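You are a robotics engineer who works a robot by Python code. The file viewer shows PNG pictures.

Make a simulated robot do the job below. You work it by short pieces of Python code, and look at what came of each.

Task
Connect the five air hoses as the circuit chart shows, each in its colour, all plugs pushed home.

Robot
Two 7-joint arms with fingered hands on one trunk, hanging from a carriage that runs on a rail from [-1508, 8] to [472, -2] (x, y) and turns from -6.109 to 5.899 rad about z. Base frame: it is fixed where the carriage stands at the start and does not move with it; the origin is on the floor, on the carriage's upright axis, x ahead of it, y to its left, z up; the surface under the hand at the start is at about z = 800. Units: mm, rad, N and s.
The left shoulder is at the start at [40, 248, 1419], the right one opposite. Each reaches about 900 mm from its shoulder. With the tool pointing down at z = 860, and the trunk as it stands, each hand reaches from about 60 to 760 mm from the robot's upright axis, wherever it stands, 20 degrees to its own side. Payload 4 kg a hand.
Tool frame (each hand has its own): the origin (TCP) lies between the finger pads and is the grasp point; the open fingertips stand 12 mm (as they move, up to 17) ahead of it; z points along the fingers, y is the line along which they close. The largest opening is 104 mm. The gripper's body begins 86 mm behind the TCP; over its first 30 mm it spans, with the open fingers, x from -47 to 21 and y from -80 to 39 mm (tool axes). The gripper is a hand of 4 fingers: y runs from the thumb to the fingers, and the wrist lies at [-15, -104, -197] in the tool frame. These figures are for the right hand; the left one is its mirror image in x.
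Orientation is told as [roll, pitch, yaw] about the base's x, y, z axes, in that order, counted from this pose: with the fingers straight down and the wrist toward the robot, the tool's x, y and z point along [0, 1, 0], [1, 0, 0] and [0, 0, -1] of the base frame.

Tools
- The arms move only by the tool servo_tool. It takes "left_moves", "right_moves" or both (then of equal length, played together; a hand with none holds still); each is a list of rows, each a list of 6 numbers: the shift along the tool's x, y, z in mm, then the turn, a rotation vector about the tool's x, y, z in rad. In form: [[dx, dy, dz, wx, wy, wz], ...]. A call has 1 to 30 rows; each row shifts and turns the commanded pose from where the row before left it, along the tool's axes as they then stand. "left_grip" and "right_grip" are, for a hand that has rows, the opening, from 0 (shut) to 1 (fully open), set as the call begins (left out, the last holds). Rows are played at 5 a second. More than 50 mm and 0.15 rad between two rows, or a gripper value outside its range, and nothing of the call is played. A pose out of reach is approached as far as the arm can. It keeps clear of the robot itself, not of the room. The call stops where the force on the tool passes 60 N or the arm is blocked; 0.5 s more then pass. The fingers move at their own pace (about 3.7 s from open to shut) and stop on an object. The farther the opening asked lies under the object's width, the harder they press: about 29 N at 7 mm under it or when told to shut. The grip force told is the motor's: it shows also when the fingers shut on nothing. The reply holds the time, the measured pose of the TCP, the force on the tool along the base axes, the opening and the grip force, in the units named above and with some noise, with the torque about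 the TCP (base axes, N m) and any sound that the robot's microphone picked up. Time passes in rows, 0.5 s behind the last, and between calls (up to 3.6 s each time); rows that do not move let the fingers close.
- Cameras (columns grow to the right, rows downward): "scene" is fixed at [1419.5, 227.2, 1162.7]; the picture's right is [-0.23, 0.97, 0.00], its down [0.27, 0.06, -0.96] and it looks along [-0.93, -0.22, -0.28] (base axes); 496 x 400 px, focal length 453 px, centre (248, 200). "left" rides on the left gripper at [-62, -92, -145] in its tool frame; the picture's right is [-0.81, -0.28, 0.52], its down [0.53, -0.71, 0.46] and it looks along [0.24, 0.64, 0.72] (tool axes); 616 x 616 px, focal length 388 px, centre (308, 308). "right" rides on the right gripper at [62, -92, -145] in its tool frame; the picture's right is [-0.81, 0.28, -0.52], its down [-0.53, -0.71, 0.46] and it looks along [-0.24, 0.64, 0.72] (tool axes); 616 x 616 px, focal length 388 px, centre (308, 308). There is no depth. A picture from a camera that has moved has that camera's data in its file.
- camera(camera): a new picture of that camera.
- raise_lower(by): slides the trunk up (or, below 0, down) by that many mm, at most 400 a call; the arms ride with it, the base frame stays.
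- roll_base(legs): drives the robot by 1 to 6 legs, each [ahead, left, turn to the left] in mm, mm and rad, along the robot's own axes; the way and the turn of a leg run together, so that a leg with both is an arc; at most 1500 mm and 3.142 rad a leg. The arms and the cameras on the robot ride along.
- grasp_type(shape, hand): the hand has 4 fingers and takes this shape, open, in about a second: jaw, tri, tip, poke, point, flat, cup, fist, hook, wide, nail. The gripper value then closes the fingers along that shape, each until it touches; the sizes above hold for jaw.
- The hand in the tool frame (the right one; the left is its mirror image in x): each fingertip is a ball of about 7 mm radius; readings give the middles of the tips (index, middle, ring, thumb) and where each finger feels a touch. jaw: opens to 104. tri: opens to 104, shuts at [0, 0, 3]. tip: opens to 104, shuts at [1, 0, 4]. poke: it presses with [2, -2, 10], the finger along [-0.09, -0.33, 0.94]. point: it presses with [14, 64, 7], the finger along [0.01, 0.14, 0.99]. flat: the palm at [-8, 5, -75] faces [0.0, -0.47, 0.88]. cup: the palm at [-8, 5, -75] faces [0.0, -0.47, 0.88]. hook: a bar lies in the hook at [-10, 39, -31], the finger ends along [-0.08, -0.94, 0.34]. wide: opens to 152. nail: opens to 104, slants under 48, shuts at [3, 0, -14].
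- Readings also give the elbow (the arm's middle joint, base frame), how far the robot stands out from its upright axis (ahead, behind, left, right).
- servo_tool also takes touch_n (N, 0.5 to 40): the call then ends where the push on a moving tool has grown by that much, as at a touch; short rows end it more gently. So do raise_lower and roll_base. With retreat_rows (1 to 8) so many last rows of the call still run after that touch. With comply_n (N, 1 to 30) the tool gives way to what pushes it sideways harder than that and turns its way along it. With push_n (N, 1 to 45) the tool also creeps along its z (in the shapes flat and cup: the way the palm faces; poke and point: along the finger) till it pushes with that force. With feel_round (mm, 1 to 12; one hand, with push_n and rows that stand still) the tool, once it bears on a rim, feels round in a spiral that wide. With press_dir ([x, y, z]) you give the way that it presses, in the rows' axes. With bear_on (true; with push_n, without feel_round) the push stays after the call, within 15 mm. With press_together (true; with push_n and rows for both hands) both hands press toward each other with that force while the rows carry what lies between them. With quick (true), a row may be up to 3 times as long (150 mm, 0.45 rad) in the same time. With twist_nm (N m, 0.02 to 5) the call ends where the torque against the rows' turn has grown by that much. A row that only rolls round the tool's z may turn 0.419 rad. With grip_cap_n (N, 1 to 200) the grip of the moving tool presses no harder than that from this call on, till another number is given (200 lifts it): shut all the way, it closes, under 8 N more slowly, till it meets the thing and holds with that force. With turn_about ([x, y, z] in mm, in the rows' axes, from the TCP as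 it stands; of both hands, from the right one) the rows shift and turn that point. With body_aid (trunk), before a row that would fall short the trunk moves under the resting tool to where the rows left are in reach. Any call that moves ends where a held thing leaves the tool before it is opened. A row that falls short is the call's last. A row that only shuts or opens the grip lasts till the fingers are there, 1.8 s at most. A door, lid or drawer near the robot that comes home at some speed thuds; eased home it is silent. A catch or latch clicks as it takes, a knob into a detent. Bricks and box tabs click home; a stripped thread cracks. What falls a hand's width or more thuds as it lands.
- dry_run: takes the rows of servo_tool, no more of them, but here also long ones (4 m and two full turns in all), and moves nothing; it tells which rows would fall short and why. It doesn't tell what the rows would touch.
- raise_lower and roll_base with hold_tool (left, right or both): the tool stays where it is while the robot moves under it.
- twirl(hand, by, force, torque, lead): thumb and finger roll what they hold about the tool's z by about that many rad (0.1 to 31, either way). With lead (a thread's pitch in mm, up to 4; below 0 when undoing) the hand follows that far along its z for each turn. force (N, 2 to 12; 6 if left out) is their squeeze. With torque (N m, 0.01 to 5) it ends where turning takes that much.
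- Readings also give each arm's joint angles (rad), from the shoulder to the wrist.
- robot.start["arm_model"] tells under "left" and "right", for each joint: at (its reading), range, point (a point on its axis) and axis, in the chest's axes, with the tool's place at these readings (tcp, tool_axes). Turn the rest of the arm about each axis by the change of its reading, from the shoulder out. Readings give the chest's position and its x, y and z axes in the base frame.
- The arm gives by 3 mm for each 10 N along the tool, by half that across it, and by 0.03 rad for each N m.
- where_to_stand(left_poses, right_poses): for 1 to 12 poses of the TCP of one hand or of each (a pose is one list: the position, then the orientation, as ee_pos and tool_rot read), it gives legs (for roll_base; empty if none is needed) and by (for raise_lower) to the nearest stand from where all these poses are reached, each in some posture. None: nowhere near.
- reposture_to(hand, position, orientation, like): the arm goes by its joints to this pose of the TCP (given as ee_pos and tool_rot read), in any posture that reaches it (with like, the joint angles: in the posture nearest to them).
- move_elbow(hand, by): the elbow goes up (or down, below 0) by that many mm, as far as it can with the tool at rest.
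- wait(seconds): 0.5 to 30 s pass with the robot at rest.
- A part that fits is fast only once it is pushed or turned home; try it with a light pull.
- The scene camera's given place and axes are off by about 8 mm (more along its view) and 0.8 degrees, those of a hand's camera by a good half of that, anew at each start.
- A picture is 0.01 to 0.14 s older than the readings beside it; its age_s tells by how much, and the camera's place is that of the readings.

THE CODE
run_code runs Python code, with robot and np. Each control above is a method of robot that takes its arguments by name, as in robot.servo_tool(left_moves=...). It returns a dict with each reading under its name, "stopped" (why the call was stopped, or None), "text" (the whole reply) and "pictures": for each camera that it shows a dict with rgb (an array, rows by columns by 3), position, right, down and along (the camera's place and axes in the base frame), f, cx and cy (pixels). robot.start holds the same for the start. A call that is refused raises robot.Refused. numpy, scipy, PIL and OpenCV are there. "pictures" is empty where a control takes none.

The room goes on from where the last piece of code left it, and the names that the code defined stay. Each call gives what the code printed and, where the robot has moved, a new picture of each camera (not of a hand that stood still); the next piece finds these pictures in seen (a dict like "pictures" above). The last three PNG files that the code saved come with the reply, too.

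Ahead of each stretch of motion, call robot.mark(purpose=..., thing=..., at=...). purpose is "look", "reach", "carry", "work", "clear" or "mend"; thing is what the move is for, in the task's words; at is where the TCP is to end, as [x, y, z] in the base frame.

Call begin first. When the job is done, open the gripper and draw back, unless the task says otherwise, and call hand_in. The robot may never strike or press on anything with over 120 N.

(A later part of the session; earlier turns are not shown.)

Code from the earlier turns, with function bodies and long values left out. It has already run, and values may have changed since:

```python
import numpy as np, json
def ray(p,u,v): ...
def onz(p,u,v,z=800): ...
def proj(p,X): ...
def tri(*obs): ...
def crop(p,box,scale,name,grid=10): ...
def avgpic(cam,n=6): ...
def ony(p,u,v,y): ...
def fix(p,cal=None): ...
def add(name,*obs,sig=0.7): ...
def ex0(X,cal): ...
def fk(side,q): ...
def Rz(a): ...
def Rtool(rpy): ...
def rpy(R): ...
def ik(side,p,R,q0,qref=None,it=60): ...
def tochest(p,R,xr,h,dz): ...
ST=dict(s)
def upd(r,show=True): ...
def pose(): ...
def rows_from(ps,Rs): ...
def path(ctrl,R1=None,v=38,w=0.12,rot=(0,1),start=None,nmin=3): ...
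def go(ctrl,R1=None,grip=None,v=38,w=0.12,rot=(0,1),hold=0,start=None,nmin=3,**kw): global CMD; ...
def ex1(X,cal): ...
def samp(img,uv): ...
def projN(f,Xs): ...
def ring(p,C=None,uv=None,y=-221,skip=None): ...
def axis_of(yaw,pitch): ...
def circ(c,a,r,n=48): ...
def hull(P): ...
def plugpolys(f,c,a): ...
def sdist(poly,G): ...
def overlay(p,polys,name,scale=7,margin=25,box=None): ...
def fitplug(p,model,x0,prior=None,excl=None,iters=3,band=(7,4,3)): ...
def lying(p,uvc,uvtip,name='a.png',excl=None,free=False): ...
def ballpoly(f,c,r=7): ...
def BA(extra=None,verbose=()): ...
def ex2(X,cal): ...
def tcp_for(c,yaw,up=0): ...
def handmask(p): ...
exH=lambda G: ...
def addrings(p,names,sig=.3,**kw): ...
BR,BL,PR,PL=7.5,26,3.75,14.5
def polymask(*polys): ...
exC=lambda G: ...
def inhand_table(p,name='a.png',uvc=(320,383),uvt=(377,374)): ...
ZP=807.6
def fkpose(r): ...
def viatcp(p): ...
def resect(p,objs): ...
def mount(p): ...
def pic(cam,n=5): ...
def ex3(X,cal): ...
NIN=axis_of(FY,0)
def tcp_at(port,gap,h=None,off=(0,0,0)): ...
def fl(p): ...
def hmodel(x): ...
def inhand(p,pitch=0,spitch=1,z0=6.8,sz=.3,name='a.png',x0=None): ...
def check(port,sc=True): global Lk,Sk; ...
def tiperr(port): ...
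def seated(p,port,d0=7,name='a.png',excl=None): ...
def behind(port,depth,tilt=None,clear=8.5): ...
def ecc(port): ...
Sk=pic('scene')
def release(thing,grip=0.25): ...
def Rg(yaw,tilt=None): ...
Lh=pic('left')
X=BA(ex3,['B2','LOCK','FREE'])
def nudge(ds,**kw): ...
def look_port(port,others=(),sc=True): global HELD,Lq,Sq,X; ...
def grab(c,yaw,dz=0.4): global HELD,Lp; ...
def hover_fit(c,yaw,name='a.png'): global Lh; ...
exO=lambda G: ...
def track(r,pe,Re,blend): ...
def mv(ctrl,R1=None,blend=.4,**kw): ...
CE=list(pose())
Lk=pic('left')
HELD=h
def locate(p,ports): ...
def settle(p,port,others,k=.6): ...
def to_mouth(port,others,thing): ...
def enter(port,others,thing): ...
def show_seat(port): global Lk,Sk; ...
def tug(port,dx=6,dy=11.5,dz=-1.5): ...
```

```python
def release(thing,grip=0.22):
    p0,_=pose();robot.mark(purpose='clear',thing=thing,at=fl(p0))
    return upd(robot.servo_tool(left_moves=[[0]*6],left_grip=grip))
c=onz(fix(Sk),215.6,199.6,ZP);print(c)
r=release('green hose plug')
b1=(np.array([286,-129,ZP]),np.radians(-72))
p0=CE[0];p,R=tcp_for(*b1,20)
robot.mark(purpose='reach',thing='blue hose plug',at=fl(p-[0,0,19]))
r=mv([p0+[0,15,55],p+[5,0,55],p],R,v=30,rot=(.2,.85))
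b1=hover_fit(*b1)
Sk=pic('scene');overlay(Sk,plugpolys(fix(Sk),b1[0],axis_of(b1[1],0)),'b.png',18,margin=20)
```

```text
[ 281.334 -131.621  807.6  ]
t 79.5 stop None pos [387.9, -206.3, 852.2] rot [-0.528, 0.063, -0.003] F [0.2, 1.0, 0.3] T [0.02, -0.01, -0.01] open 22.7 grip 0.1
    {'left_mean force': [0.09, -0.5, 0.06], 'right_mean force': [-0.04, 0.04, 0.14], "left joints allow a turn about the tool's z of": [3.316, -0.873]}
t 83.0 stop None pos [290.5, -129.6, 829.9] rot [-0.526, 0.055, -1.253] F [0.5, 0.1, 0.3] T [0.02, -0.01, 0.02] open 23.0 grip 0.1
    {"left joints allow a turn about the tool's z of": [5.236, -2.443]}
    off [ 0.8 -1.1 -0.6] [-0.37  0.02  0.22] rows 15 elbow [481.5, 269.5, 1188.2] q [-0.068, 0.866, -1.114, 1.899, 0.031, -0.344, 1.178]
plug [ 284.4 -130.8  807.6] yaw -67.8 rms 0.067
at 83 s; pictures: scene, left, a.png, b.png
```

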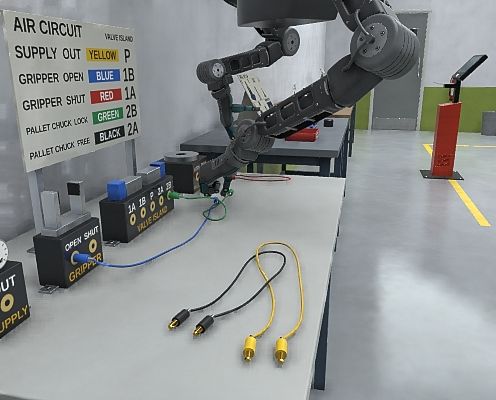

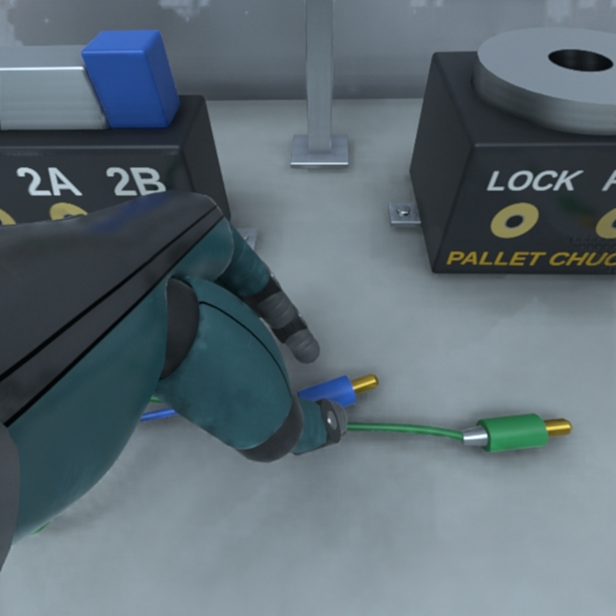

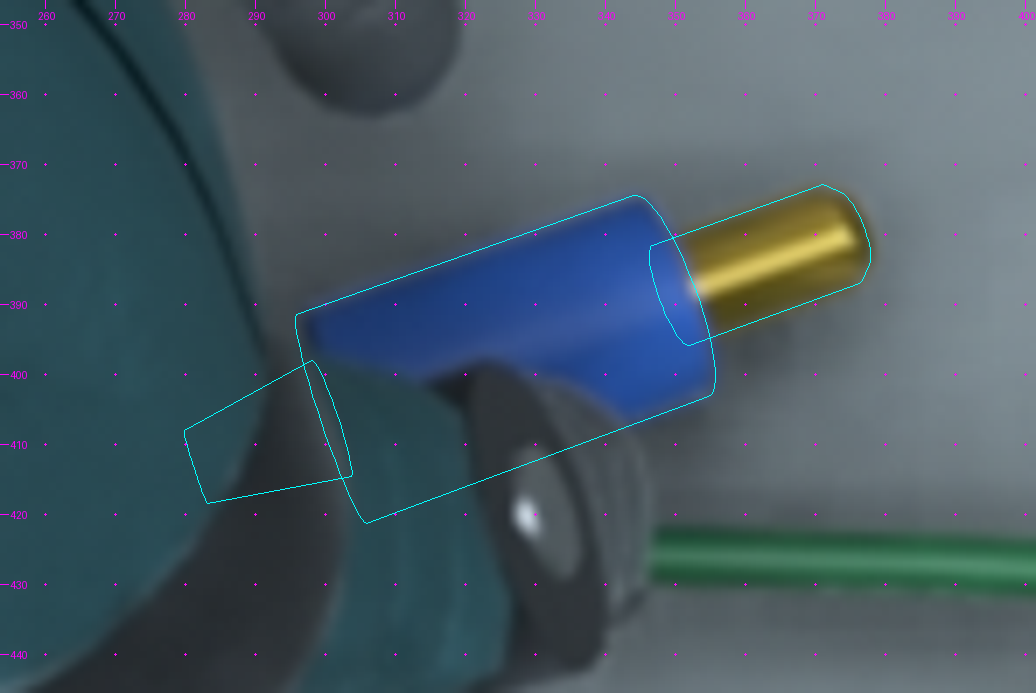

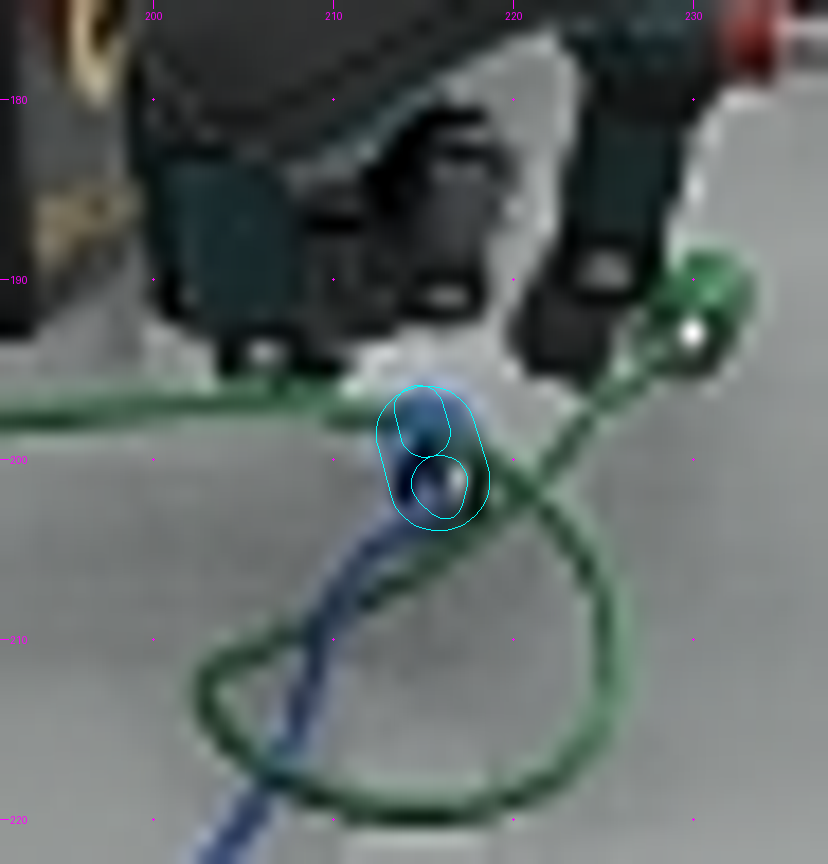

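```python
f=fix(Lh);print([onz(f,*uv,802.5).round(1) for uv in[(348,425.7),(400,428.3)]])
p,R=tcp_for(*b1,0.8);yd=R[:,1]*[1,1,0]
robot.mark(purpose='reach',thing='blue hose plug',at=fl(p+13*yd))
r=mv([p+[0,0,5.5],p+11*yd+[0,0,5.5],p+13*yd],R,grip=0.185,v=4,blend=.3,touch_n=8);print(r['left_fingertips'])
b1=hover_fit(b1[0]+11*yd,b1[1])
```

```text
[array([ 273.4, -118.5,  802.5]), array([ 248.3, -117.7,  802.5])]
t 85.2 stop None pos [294.0, -142.2, 812.1] rot [-0.524, 0.064, -1.183] F [-1.4, 0.2, 2.7] T [-0.01, 0.01, 0.01] open 18.8 grip 0.0
    {'left_touch': [[4.9, 16.2, 10.9], None, None, None], "left joints allow a turn about the tool's z of": [5.236, -2.443]}
    off [ 1.  -0.1  0.8] [0.15 0.08 0.03] rows 9 elbow [468.4, 265.6, 1173.0] q [-0.094, 0.794, -1.073, 1.827, -0.03, -0.349, 1.241]
[[-0.9, 14.9, 4.6], [9.6, -4.3, -47.1], [25.1, -7.7, -54.8], [-0.5, -18.1, 3.1]]
plug [ 287.2 -140.1  807.6] yaw -72.7 rms 0.084
at 85 s; pictures: scene, left, a.png
```

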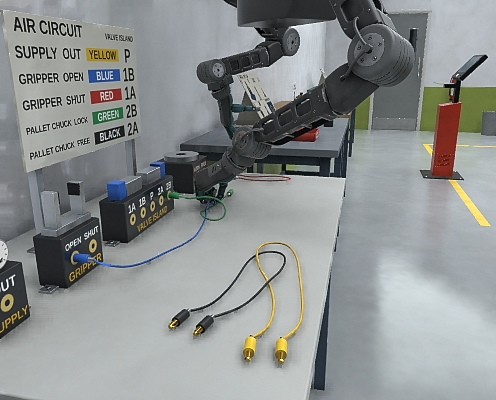

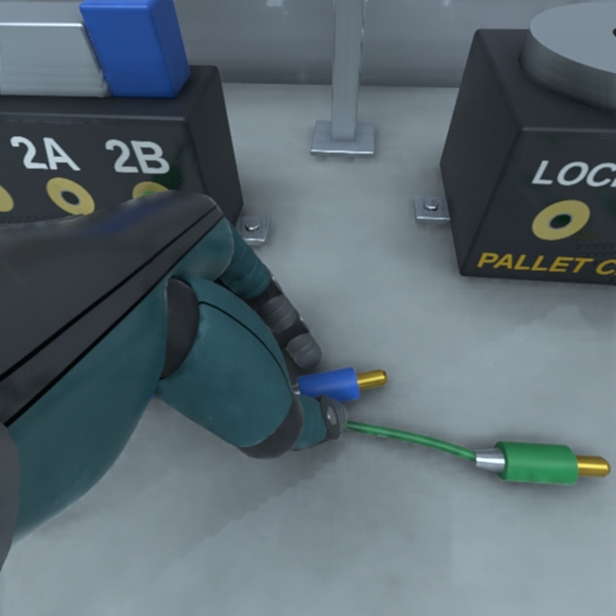

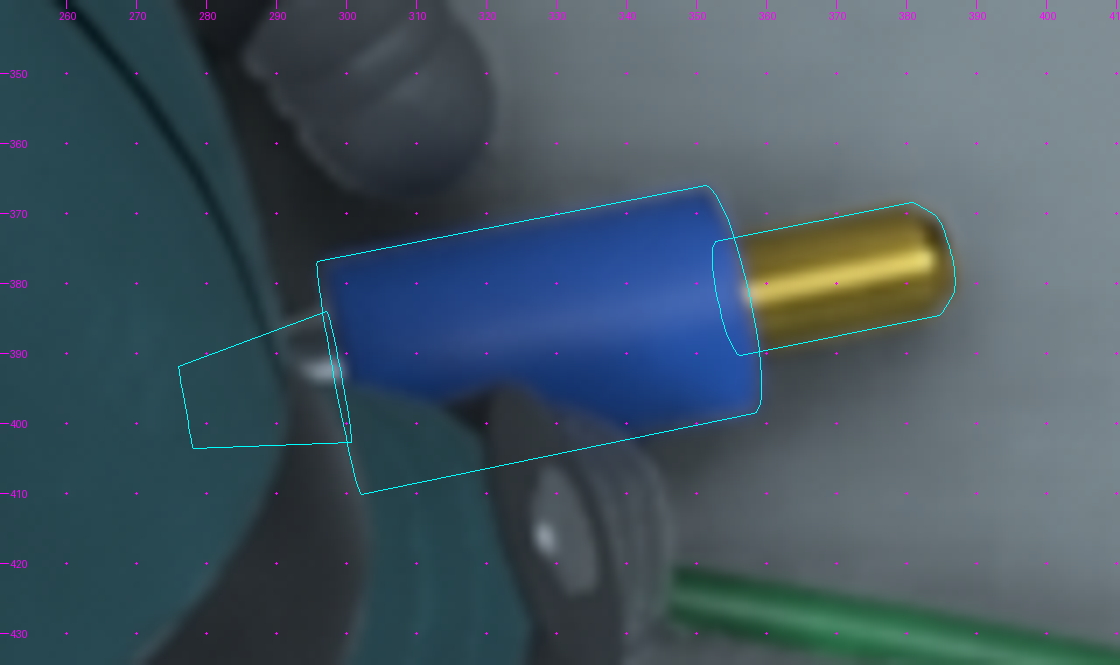

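```python
def pinch_lift(thing,port,up=(0,0,24)):
    global HELD,Lp,Lk
    r=upd(robot.servo_tool(left_moves=[[0]*6],left_grip=0.0,grip_cap_n=11));print('   ',r['left_fingertips'])
    Lp=pic('left');HELD=inhand_table(Lp,'c.png')
    assert 6<r['left_opening']<14
    robot.mark(purpose='carry',thing=thing,at=fl(tcp_at(port,25)[0]))
    r=mv([CE[0]+up],None,v=8);print(r['left_fingertips'])
    Lk=pic('left');HELD=inhand(Lk,0,.3,z0=HELD[0][0]*.577+HELD[0][2])
pinch_lift('blue hose plug','B1')
```

```text
t 86.6 stop None pos [294.9, -142.6, 813.7] rot [-0.526, 0.062, -1.183] F [0.1, -0.7, 3.3] T [0.0, -0.01, 0.0] open 6.8 grip 11.3
    {'left_mean force': [0.18, -0.07, 3.71], 'left_touch': [[0.4, 7.6, 5.1], None, None, [-0.4, -6.8, 5.1]], 'right_mean force': [-0.18, 0.36, 0.03], "left joints allow a turn about the tool's z of": [5.236, -2.443]}
    [[-0.8, 11.6, 4.4], [8.2, -2.6, -52.9], [25.7, -6.7, -60.2], [-0.4, -11.7, 2.9]]
plug [ 289.1 -144.3  807.6] yaw -71.9 rms 0.066
in hand [-2.15 -0.28  8.34] [-0.86  -0.072  0.505]
t 88.1 stop None pos [292.8, -141.7, 835.6] rot [-0.525, 0.064, -1.182] F [0.2, -0.5, -0.5] T [0.03, -0.03, -0.03] open 6.1 grip 5.4
    {'left_touch': [[0.9, 6.2, 5.9], None, None, [-0.2, -7.1, 4.5]], "left joints allow a turn about the tool's z of": [5.236, -2.269]}
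    off [-0.5  0.4  0.1] [0.08 0.11 0.08] rows 6 elbow [473.2, 270.3, 1180.9] q [-0.101, 0.836, -1.063, 1.916, -0.014, -0.398, 1.241]
[[-0.8, 11.6, 4.4], [8.1, -2.9, -56.5], [24.9, -5.1, -64.4], [0.3, -12.9, 2.7]]
in hand [-1.84 -0.82  8.24] yaw,pitch [-4.9 -0. ] tip [-25.49  -3.18  22.08] rms 0.078
at 88 s; pictures: scene, left, c.png, a.png
```

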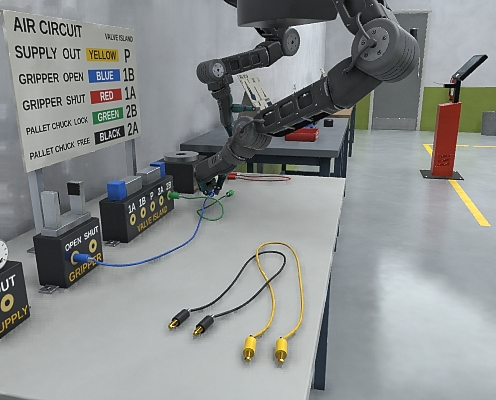

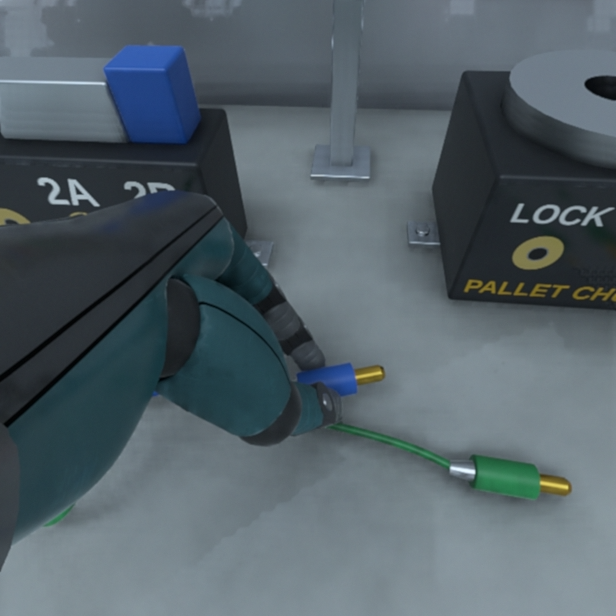

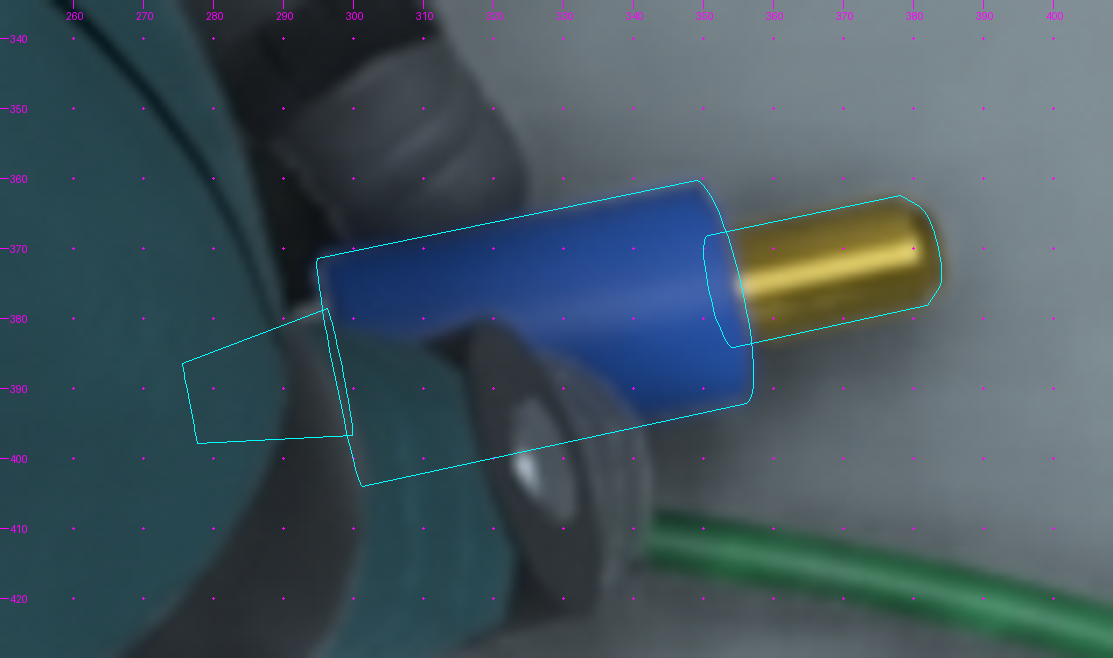

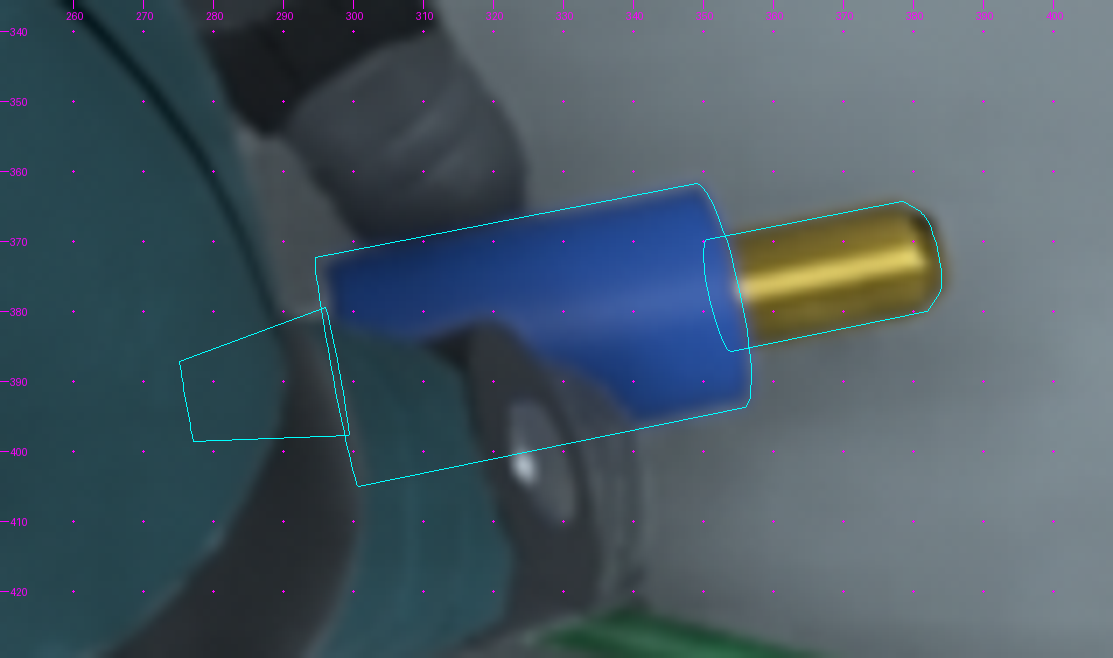

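```python
p,R=tcp_at('B1',25)
robot.mark(purpose='carry',thing='blue hose plug',at=fl(p))
r=mv([[308,-60,848],[375,60,853],[530,-10,870],p+[0,50,4],p],R,v=30,rot=(.3,.8))
look_port('B1',['A1','P'])
crop(Sq,(130,165,290,275),8,'c.png')
```

```text
t 92.8 stop None pos [529.1, -164.6, 850.3] rot [-0.525, 0.057, 0.077] F [-0.1, 0.5, 0.0] T [0.0, 0.02, -0.01] open 5.7 grip 5.3
    {'left_touch': [[0.9, 8.1, 5.7], None, None, [0.9, -5.9, 5.6]], "left joints allow a turn about the tool's z of": [5.585, -1.047]}
    off [-0.3  0.1 -0.3] [-0.03 -0.24 -0.25] rows 21 elbow [287.5, 249.0, 1117.4] q [-0.443, 0.215, -0.218, 1.848, -0.494, -0.801, 1.726]
B1 [431.3 358.9] [ 0.8 -0.   0. ] (np.float64(12.29), 72, 0.11)
A1 [396.8 285.6] [ 0.8 -0.   0.2] (np.float64(12.24), 72, 0.13)
P [478.6 459.6] [ 0.7 -0.  -0.1] (np.float64(12.29), 72, 0.11)
scene [ 8.1 -0.7 10.9] [-0.4  -0.35  0.03] sd [1.3 1.3 1.4] [0.06 0.07 0.14]
left [-3.1  2.7  4.3] [0.08 0.23 0.35] sd [0.4 0.5 0.5] [0.06 0.06 0.05]
right [ 2.8  3.8 -1.3] [ 0.33 -0.   -0.27] sd [0.8 1.1 1. ] [0.13 0.13 0.11]
cost 38.4 known [[0.7, -0.0], [1.2, 0.2], [1.6, 1.4], [0.3, -0.2]] maxpic 2.1
B1 [ 528.9 -223.   844.4] [0.4 0.4 0.6] [[-0.1, -0.4], [-0.1, 0.0], [0.0, 0.1], [0.0, 0.1], [-0.0, 0.1]]
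in hand [-1.56 -0.1   8.17] yaw,pitch [-6.1 -3.5] tip [-24.27  -2.91  23.42] rms 0.149
in hand [-1.42 -0.16  8.13] yaw,pitch [-7.6 -0.1] tip [-24.89  -3.79  21.98] rms 0.155
at 93 s; pictures: scene, left, a.png, b.png, c.png
```

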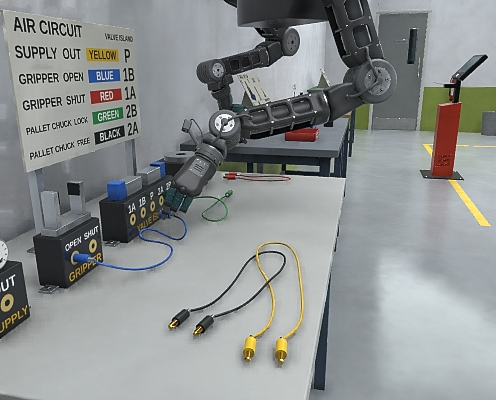

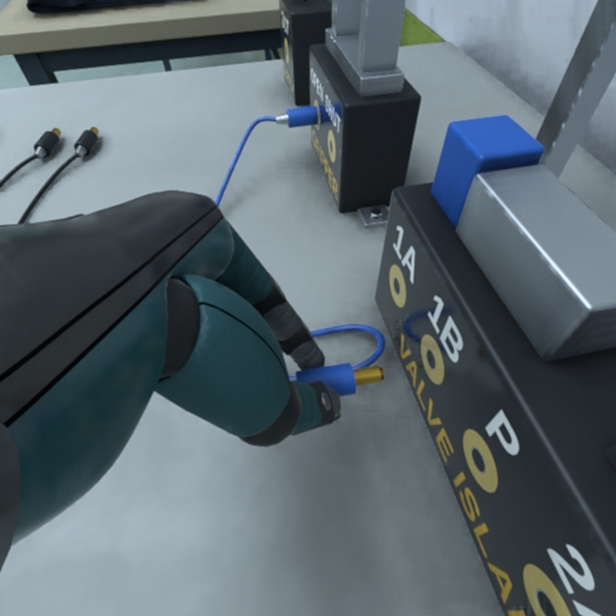

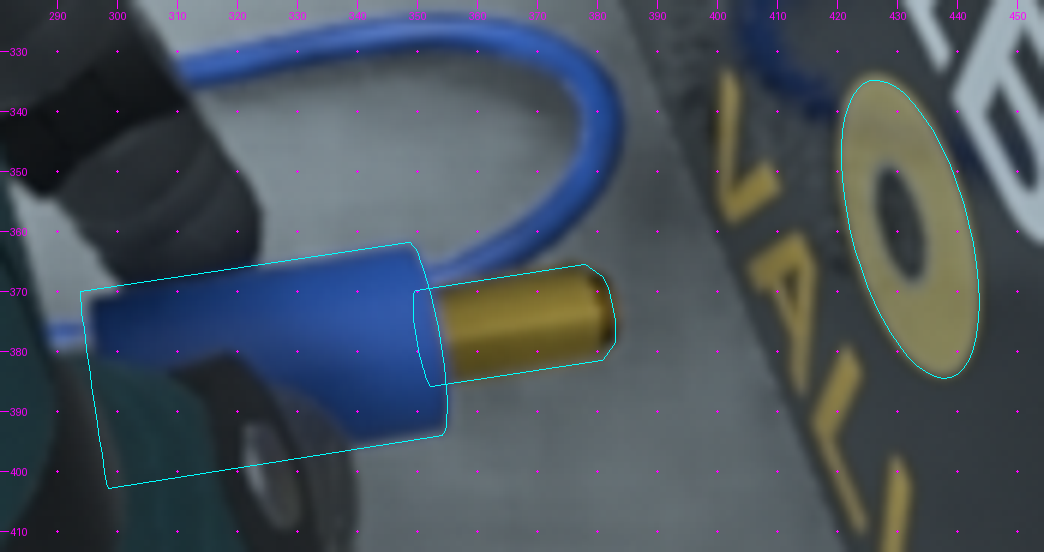

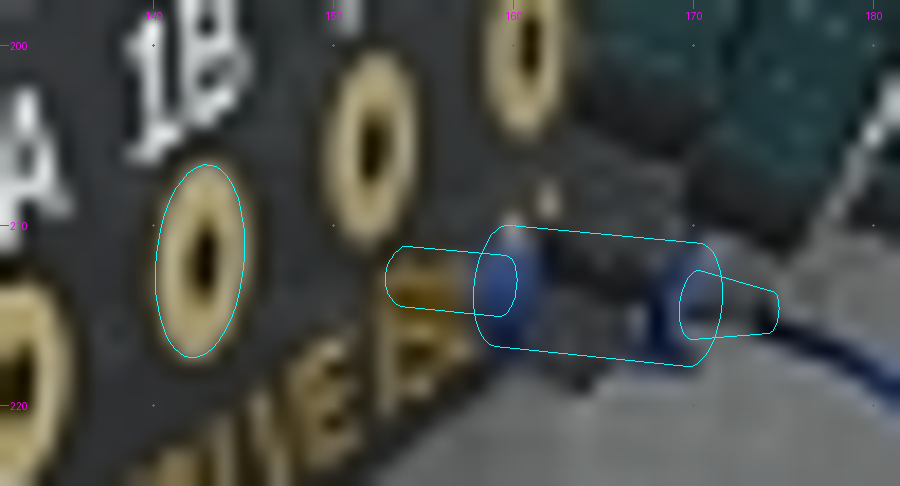

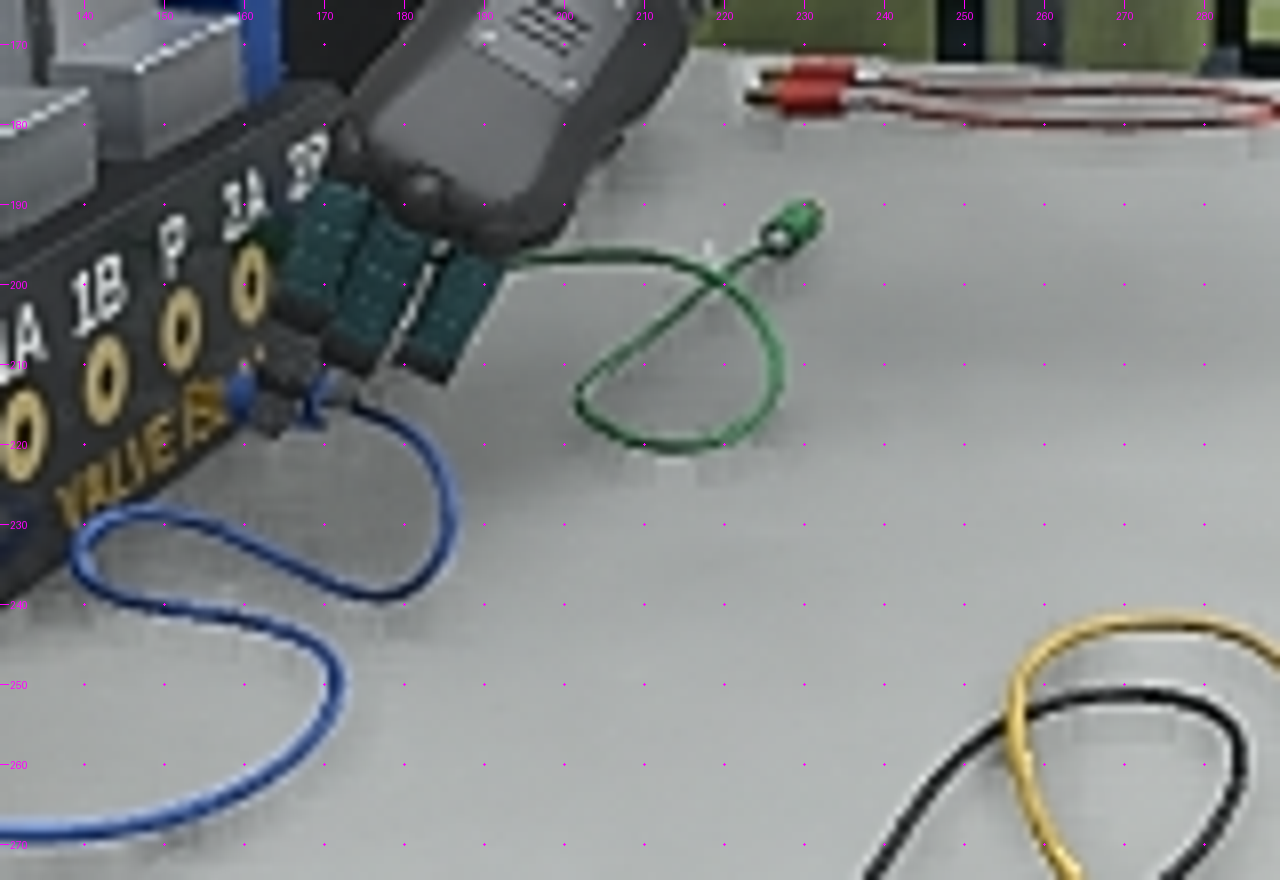

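```python
print(ST['left_fingertips'])
HELD=inhand(Lq,-1.8,.3,z0=7.5,name=None)
to_mouth('B1',['A1','P'],'blue hose plug')
```

```text
[[-0.1, 12.4, 5.0], [8.1, -2.9, -56.5], [24.9, -5.1, -64.4], [0.7, -12.8, 2.9]]
in hand [-1.41  0.03  8.42] yaw,pitch [-6.9 -1.8] tip [-24.51  -3.2   23.  ] rms 0.149
reading corr [-0.3 -0.1 -0.2] true tip-port [-1.2 25.4 -1.7]
t 94.1 stop None pos [528.4, -186.1, 851.6] rot [-0.552, 0.061, 0.113] F [-0.7, 0.6, -0.2] T [0.0, 0.0, 0.01] open 5.4 grip 5.3
    {'left_touch': [[0.1, 7.7, 5.4], None, None, [1.3, -7.8, 4.8]], "left joints allow a turn about the tool's z of": [5.585, -1.047]}
    off [-0.4 -0.3  0.8] [ 0.22 -0.2  -0.02] rows 5 elbow [297.0, 233.1, 1114.2] q [-0.384, 0.216, -0.269, 1.81, -0.532, -0.836, 1.817]
tip-port [-0.42  3.77  0.71] tips [-1.0, 11.9, 5.1] [0.7, -12.8, 2.9]
reading corr [ 0.7 -1.1 -0.3] true tip-port [0.3 2.6 0.4]
at 94 s; pictures: scene, left, a.png, b.png
```

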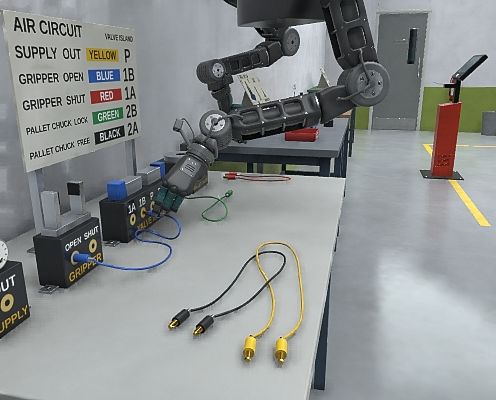

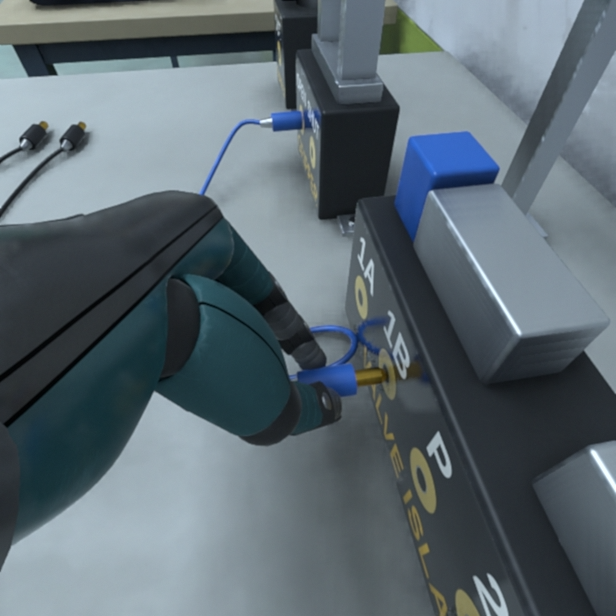

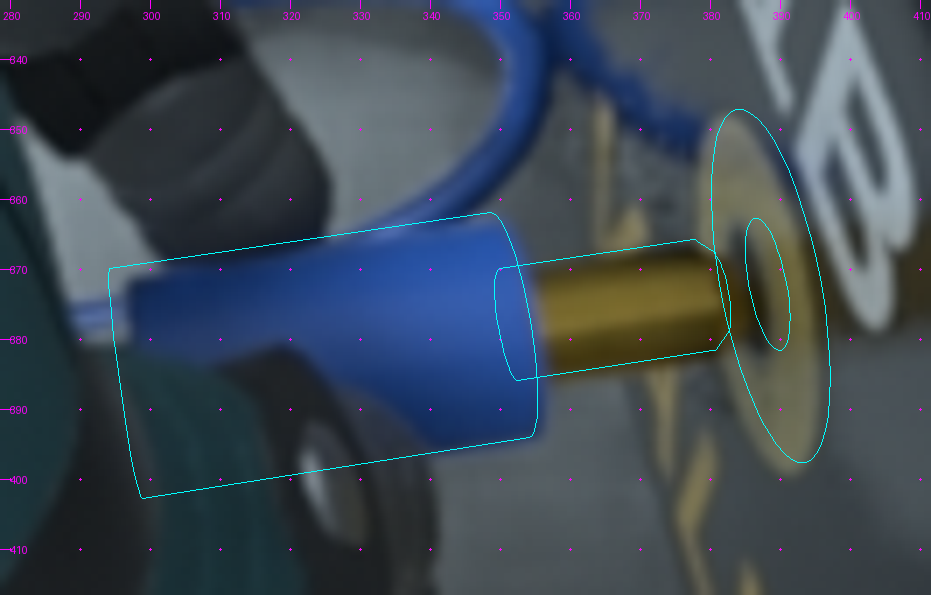

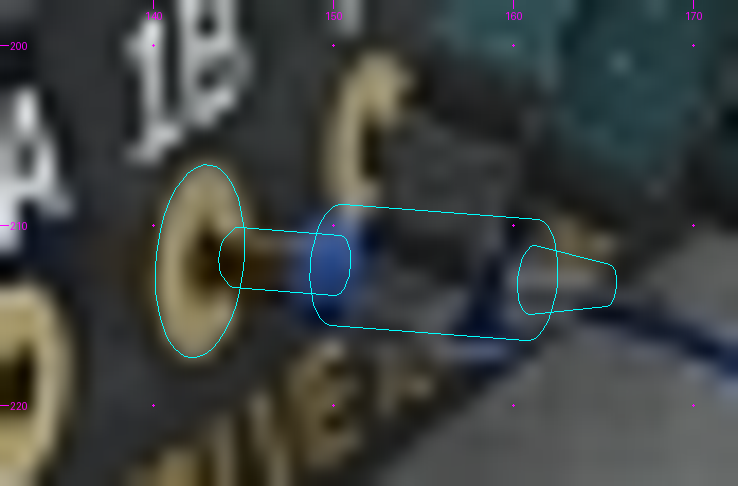

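```python
HELD=inhand(Lk,-1.8,.3,z0=7.7,name=None)
def home(port,n=8,lean=(-.85,.3)):
    r=nudge([[0,-2.3,0]]+[[lean[0],-2.3,lean[1]]]*(n-1)+[[0,0,0]]*2,touch_n=22,grip_cap_n=16);ecc(port);show_seat(port);return r
r=enter('B1',['A1','P'],'blue hose plug')
if not r['stopped'] and tiperr('B1')[1]<-2.2: r=home('B1')
```

```text
in hand [-2.53  0.96  9.07] yaw,pitch [-11.4  -1.8] tip [-25.28  -4.42  23.56] rms 0.255
t 95.2 stop None pos [530.3, -191.7, 850.2] rot [-0.552, 0.061, 0.113] F [0.5, 1.7, -0.2] T [-0.01, 0.0, -0.01] open 5.4 grip 4.9
    {'left_touch': [[0.5, 7.7, 5.7], None, None, [1.5, -7.3, 5.9]], "left joints allow a turn about the tool's z of": [5.585, -1.047]}
tip-port [ 0.37 -2.91 -0.69] tips [-1.0, 11.9, 5.1] [1.6, -12.1, 3.1]
true [ 0.6 -3.5 -0.2]
t 97.7 stop None pos [527.2, -206.2, 854.9] rot [-0.554, 0.062, 0.115] F [1.4, 7.9, 4.2] T [0.05, -0.03, 0.02] open 5.5 grip 4.7
    {'left_mean force': [1.79, 9.4, 5.22], 'left_touch': [[0.9, 7.6, 6.7], None, None, [0.5, -2.9, 5.9]], 'right_mean force': [0.31, 0.1, 0.1], "left joints allow a turn about the tool's z of": [5.76, -1.047]}
moment at pin [ 60.  -2. -33.] force line offset x,z [-3.6 -6.3]
tip-port [ -2.7 -17.4   4.1] [-1.3, 11.9, 3.8] [-0.9, -8.5, 2.0]
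at 98 s; pictures: scene, left, a.png, b.png
```

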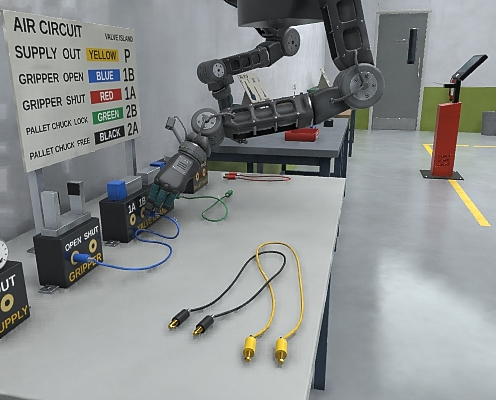

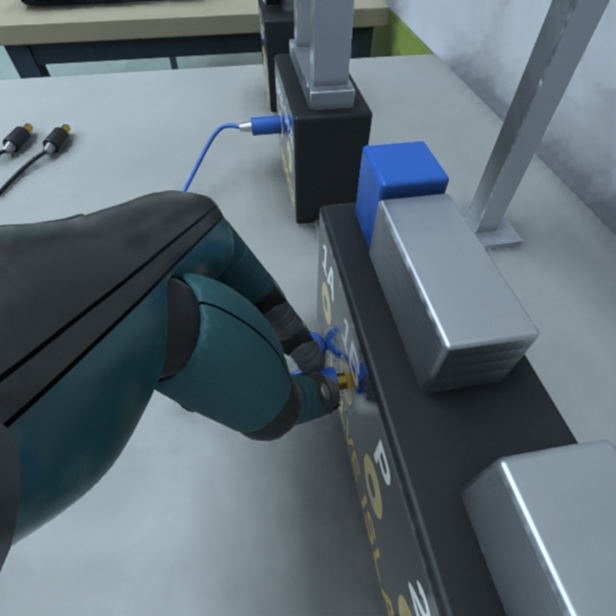

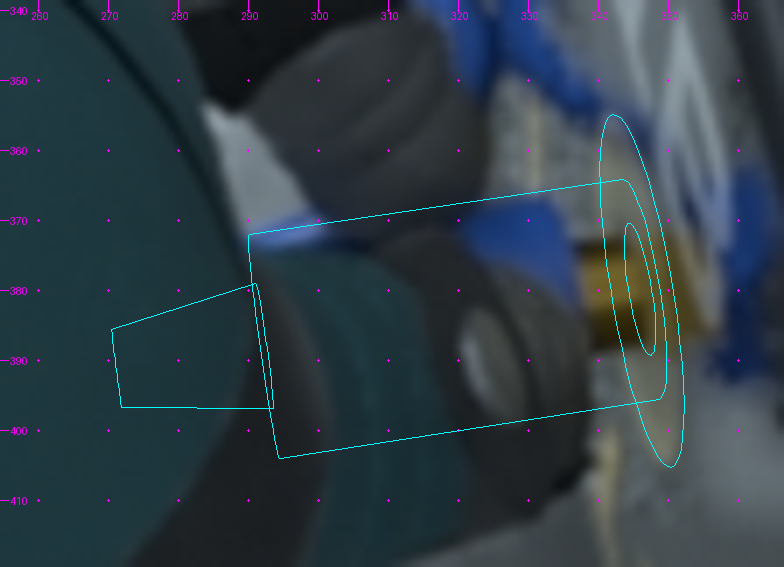

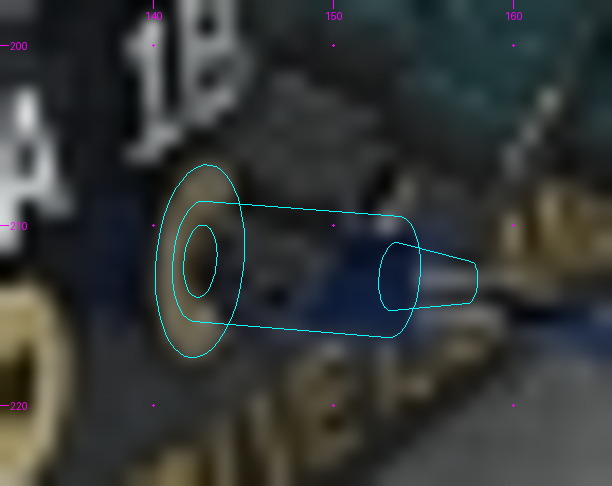

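```python
def to_neck(port,thing,depth=8.5):
    global Lk
    p,R=behind(port,depth,clear=9);p=p+[0,0,.5]
    robot.mark(purpose='reach',thing=thing,at=fl(p))
    upd(robot.servo_tool(left_moves=[[0]*6],left_grip=0.19))
    mv([p],R,v=10,nmin=2)
    r=upd(robot.servo_tool(left_moves=[[0]*6],left_grip=0.0,grip_cap_n=14));print(r['left_fingertips'])
    Lk=pic('left');seated(Lk,port,depth,'c.png')
def neck_push(port,thing):
    robot.mark(purpose='work',thing=thing,at=fl(behind(port,PL,clear=6)[0]))
    r=nudge([[0,-2.4,0]]+[[-.8,-2.4,.3]]*7+[[0,0,0]]*2,touch_n=28);ecc(port);show_seat(port);return r
to_neck('B1','blue hose plug')
```

```text
t 99.7 stop None pos [525.7, -207.1, 855.6] rot [-0.552, 0.063, 0.116] F [-0.1, 0.0, -0.1] T [-0.01, -0.01, 0.03] open 22.2 grip 0.1
    {'left_mean force': [1.0, -0.1, 1.27], 'right_mean force': [-0.43, -0.21, -0.16], "left joints allow a turn about the tool's z of": [5.76, -1.047]}
t 101.2 stop None pos [529.7, -178.1, 847.3] rot [-0.527, 0.067, -0.005] F [-0.8, 0.5, 1.1] T [0.01, -0.01, -0.01] open 22.5 grip 0.0
    {"left joints allow a turn about the tool's z of": [5.585, -1.571]}
    off [ 0.1  2.4 -0.1] [-0.19  0.34 -0.  ] rows 6 elbow [334.0, 254.0, 1122.3] q [-0.367, 0.36, -0.325, 1.82, -0.408, -0.812, 1.782]
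t 103.5 stop None pos [530.1, -177.6, 847.8] rot [-0.527, 0.067, -0.005] F [0.5, 1.7, 1.7] T [0.0, 0.01, 0.01] open 0.0 grip 13.5
    {'left_mean force': [0.51, 0.66, 0.56], 'left_touch': [[-2.3, -0.3, 5.4], None, None, [-0.4, -6.1, 4.0]], 'right_mean force': [0.06, -0.08, -0.07], "left joints allow a turn about the tool's z of": [5.585, -1.571]}
[[-1.1, 5.3, 4.6], [9.3, -3.7, -51.6], [24.1, -7.5, -60.1], [0.5, -11.3, 3.1]]
at 104 s; pictures: scene, left, c.png
```

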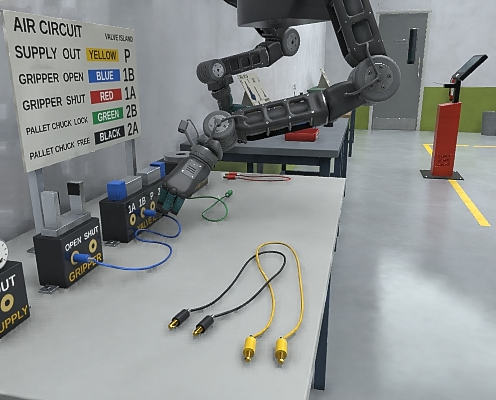

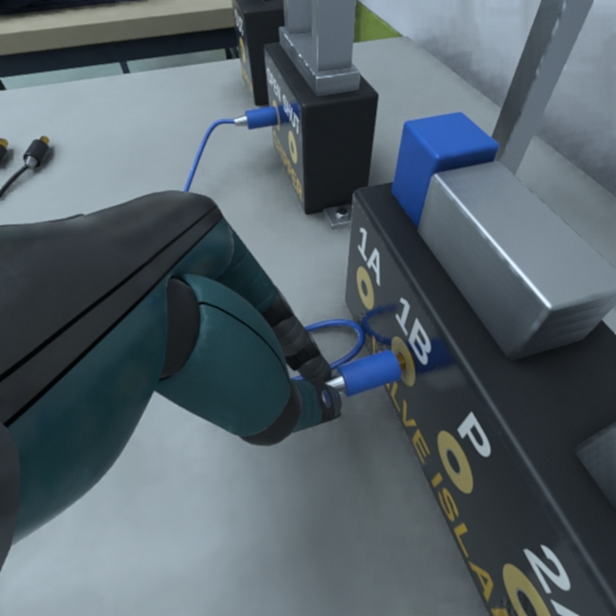

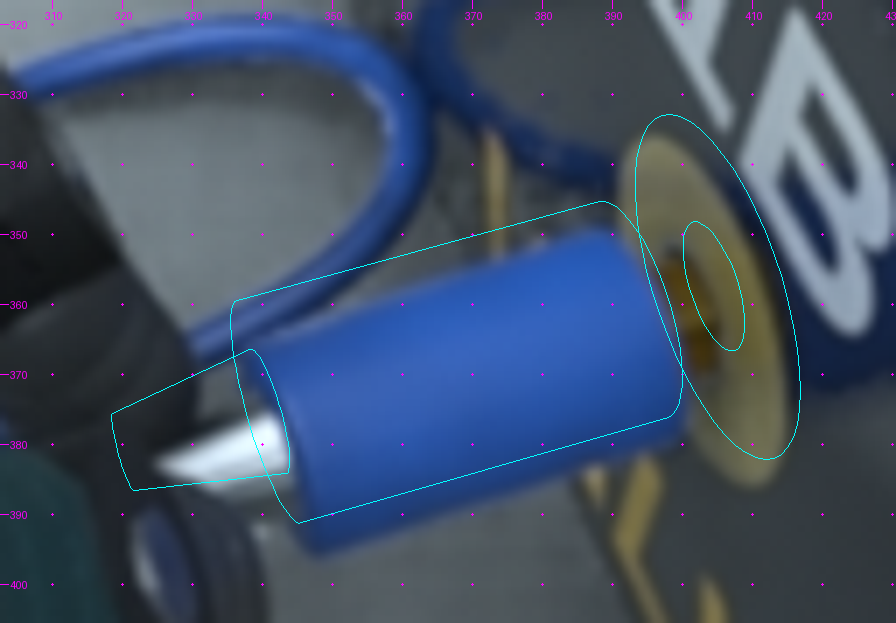

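```python
r=neck_push('B1','blue hose plug')
```

```text
t 105.7 stop None pos [529.9, -184.6, 848.7] rot [-0.509, 0.063, 0.006] F [4.0, 21.6, 5.7] T [0.08, 0.0, 0.07] open 0.0 grip 14.0
    {'left_mean force': [4.83, 21.55, 6.1], 'left_touch': [[-1.6, 2.0, 6.4], None, None, [4.5, -4.6, 3.6]], 'right_mean force': [-0.28, 0.21, -0.44], "left joints allow a turn about the tool's z of": [5.76, -1.396]}
moment at pin [ 245.   15. -114.] force line offset x,z [ -5.3 -11.4]
tip-port [-3.8  4.8 -3.6] [-2.5, 5.4, 3.7] [4.1, -10.6, 1.7]
at 106 s; pictures: scene, right, left, a.png, b.png
```

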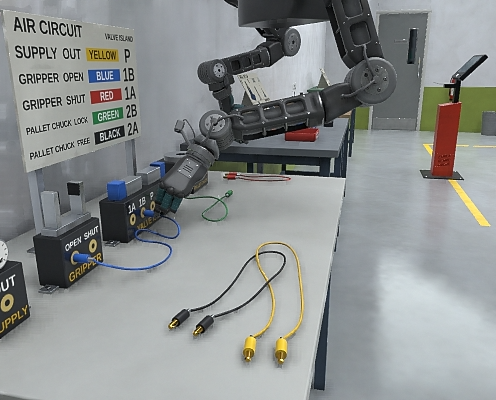

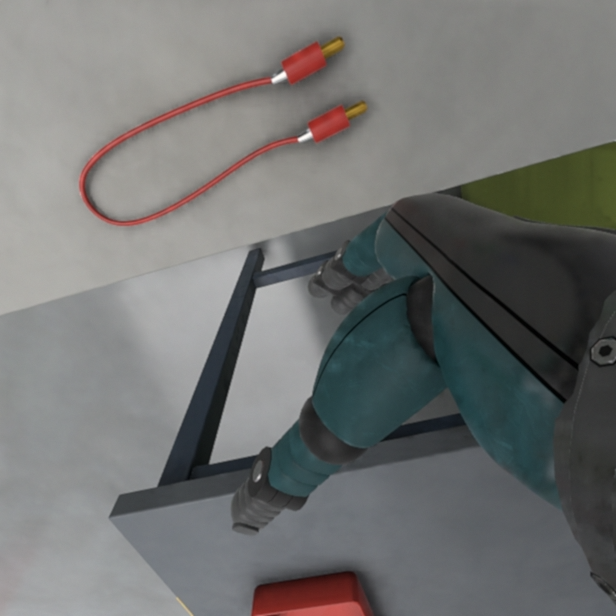

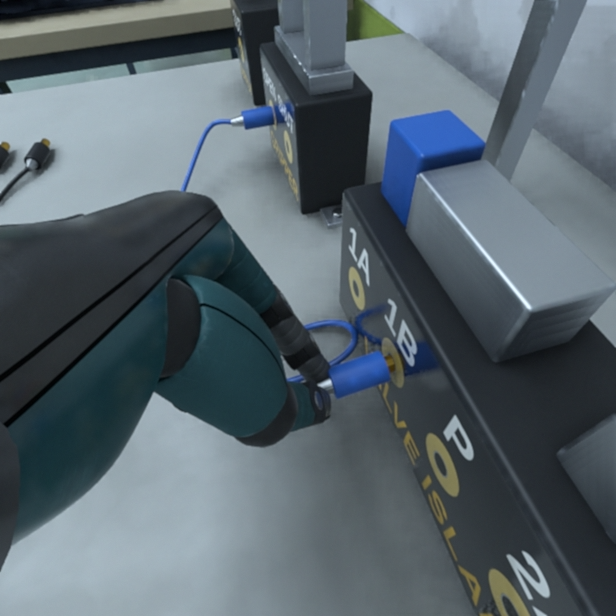

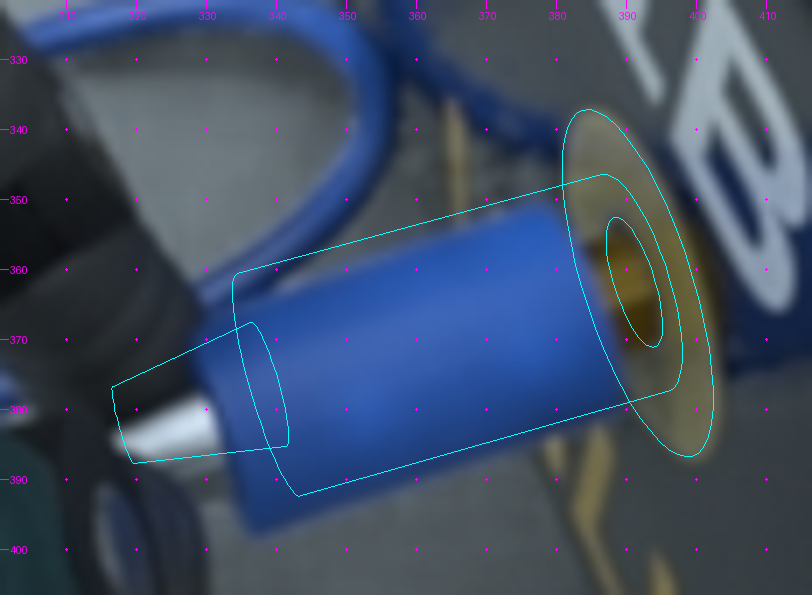

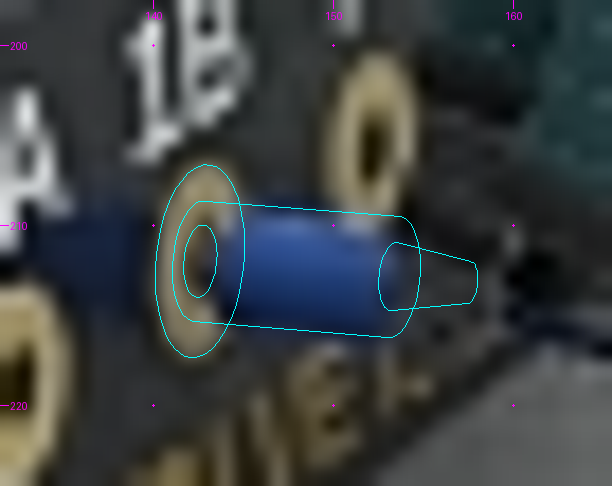

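```python
def lineup(port,dy=0,C=0.65):
    F=np.array(ST['left_mean force']);T=np.array(ST['left_wrist_torque'])*1000;rr=pose()[0]-(X[port]+NIN*4);M=T+np.cross(rr,F)
    d=np.clip(np.array([-M[2],0,M[0]])/rr[1]*C,-4.5,4.5)+[0,dy,0];print('lineup',d.round(1))
    r=nudge([d/3]*3+[[0,0,0]]*2);ecc(port);show_seat(port);return r
r=lineup('B1')
```

```text
lineup [1.7 0.  3.8]
t 107.2 stop None pos [529.4, -189.5, 851.7] rot [-0.514, 0.064, 0.002] F [3.4, 14.4, 1.6] T [0.09, -0.04, 0.05] open 0.0 grip 4.7
    {'left_mean force': [3.62, 15.81, 2.36], 'left_touch': [[-2.3, 3.1, 7.3], None, None, [3.5, -4.1, 5.3]], 'right_mean force': [-0.02, -0.15, 0.04], "left joints allow a turn about the tool's z of": [5.76, -1.396], 'heard': 'snap'}
moment at pin [ 63. -15. -78.] force line offset x,z [-5. -4.]
tip-port [-4.4 -0.1 -0.5] [-1.2, 5.4, 5.1] [2.9, -9.5, 3.3]
at 107 s; pictures: scene, left, a.png, b.png
```

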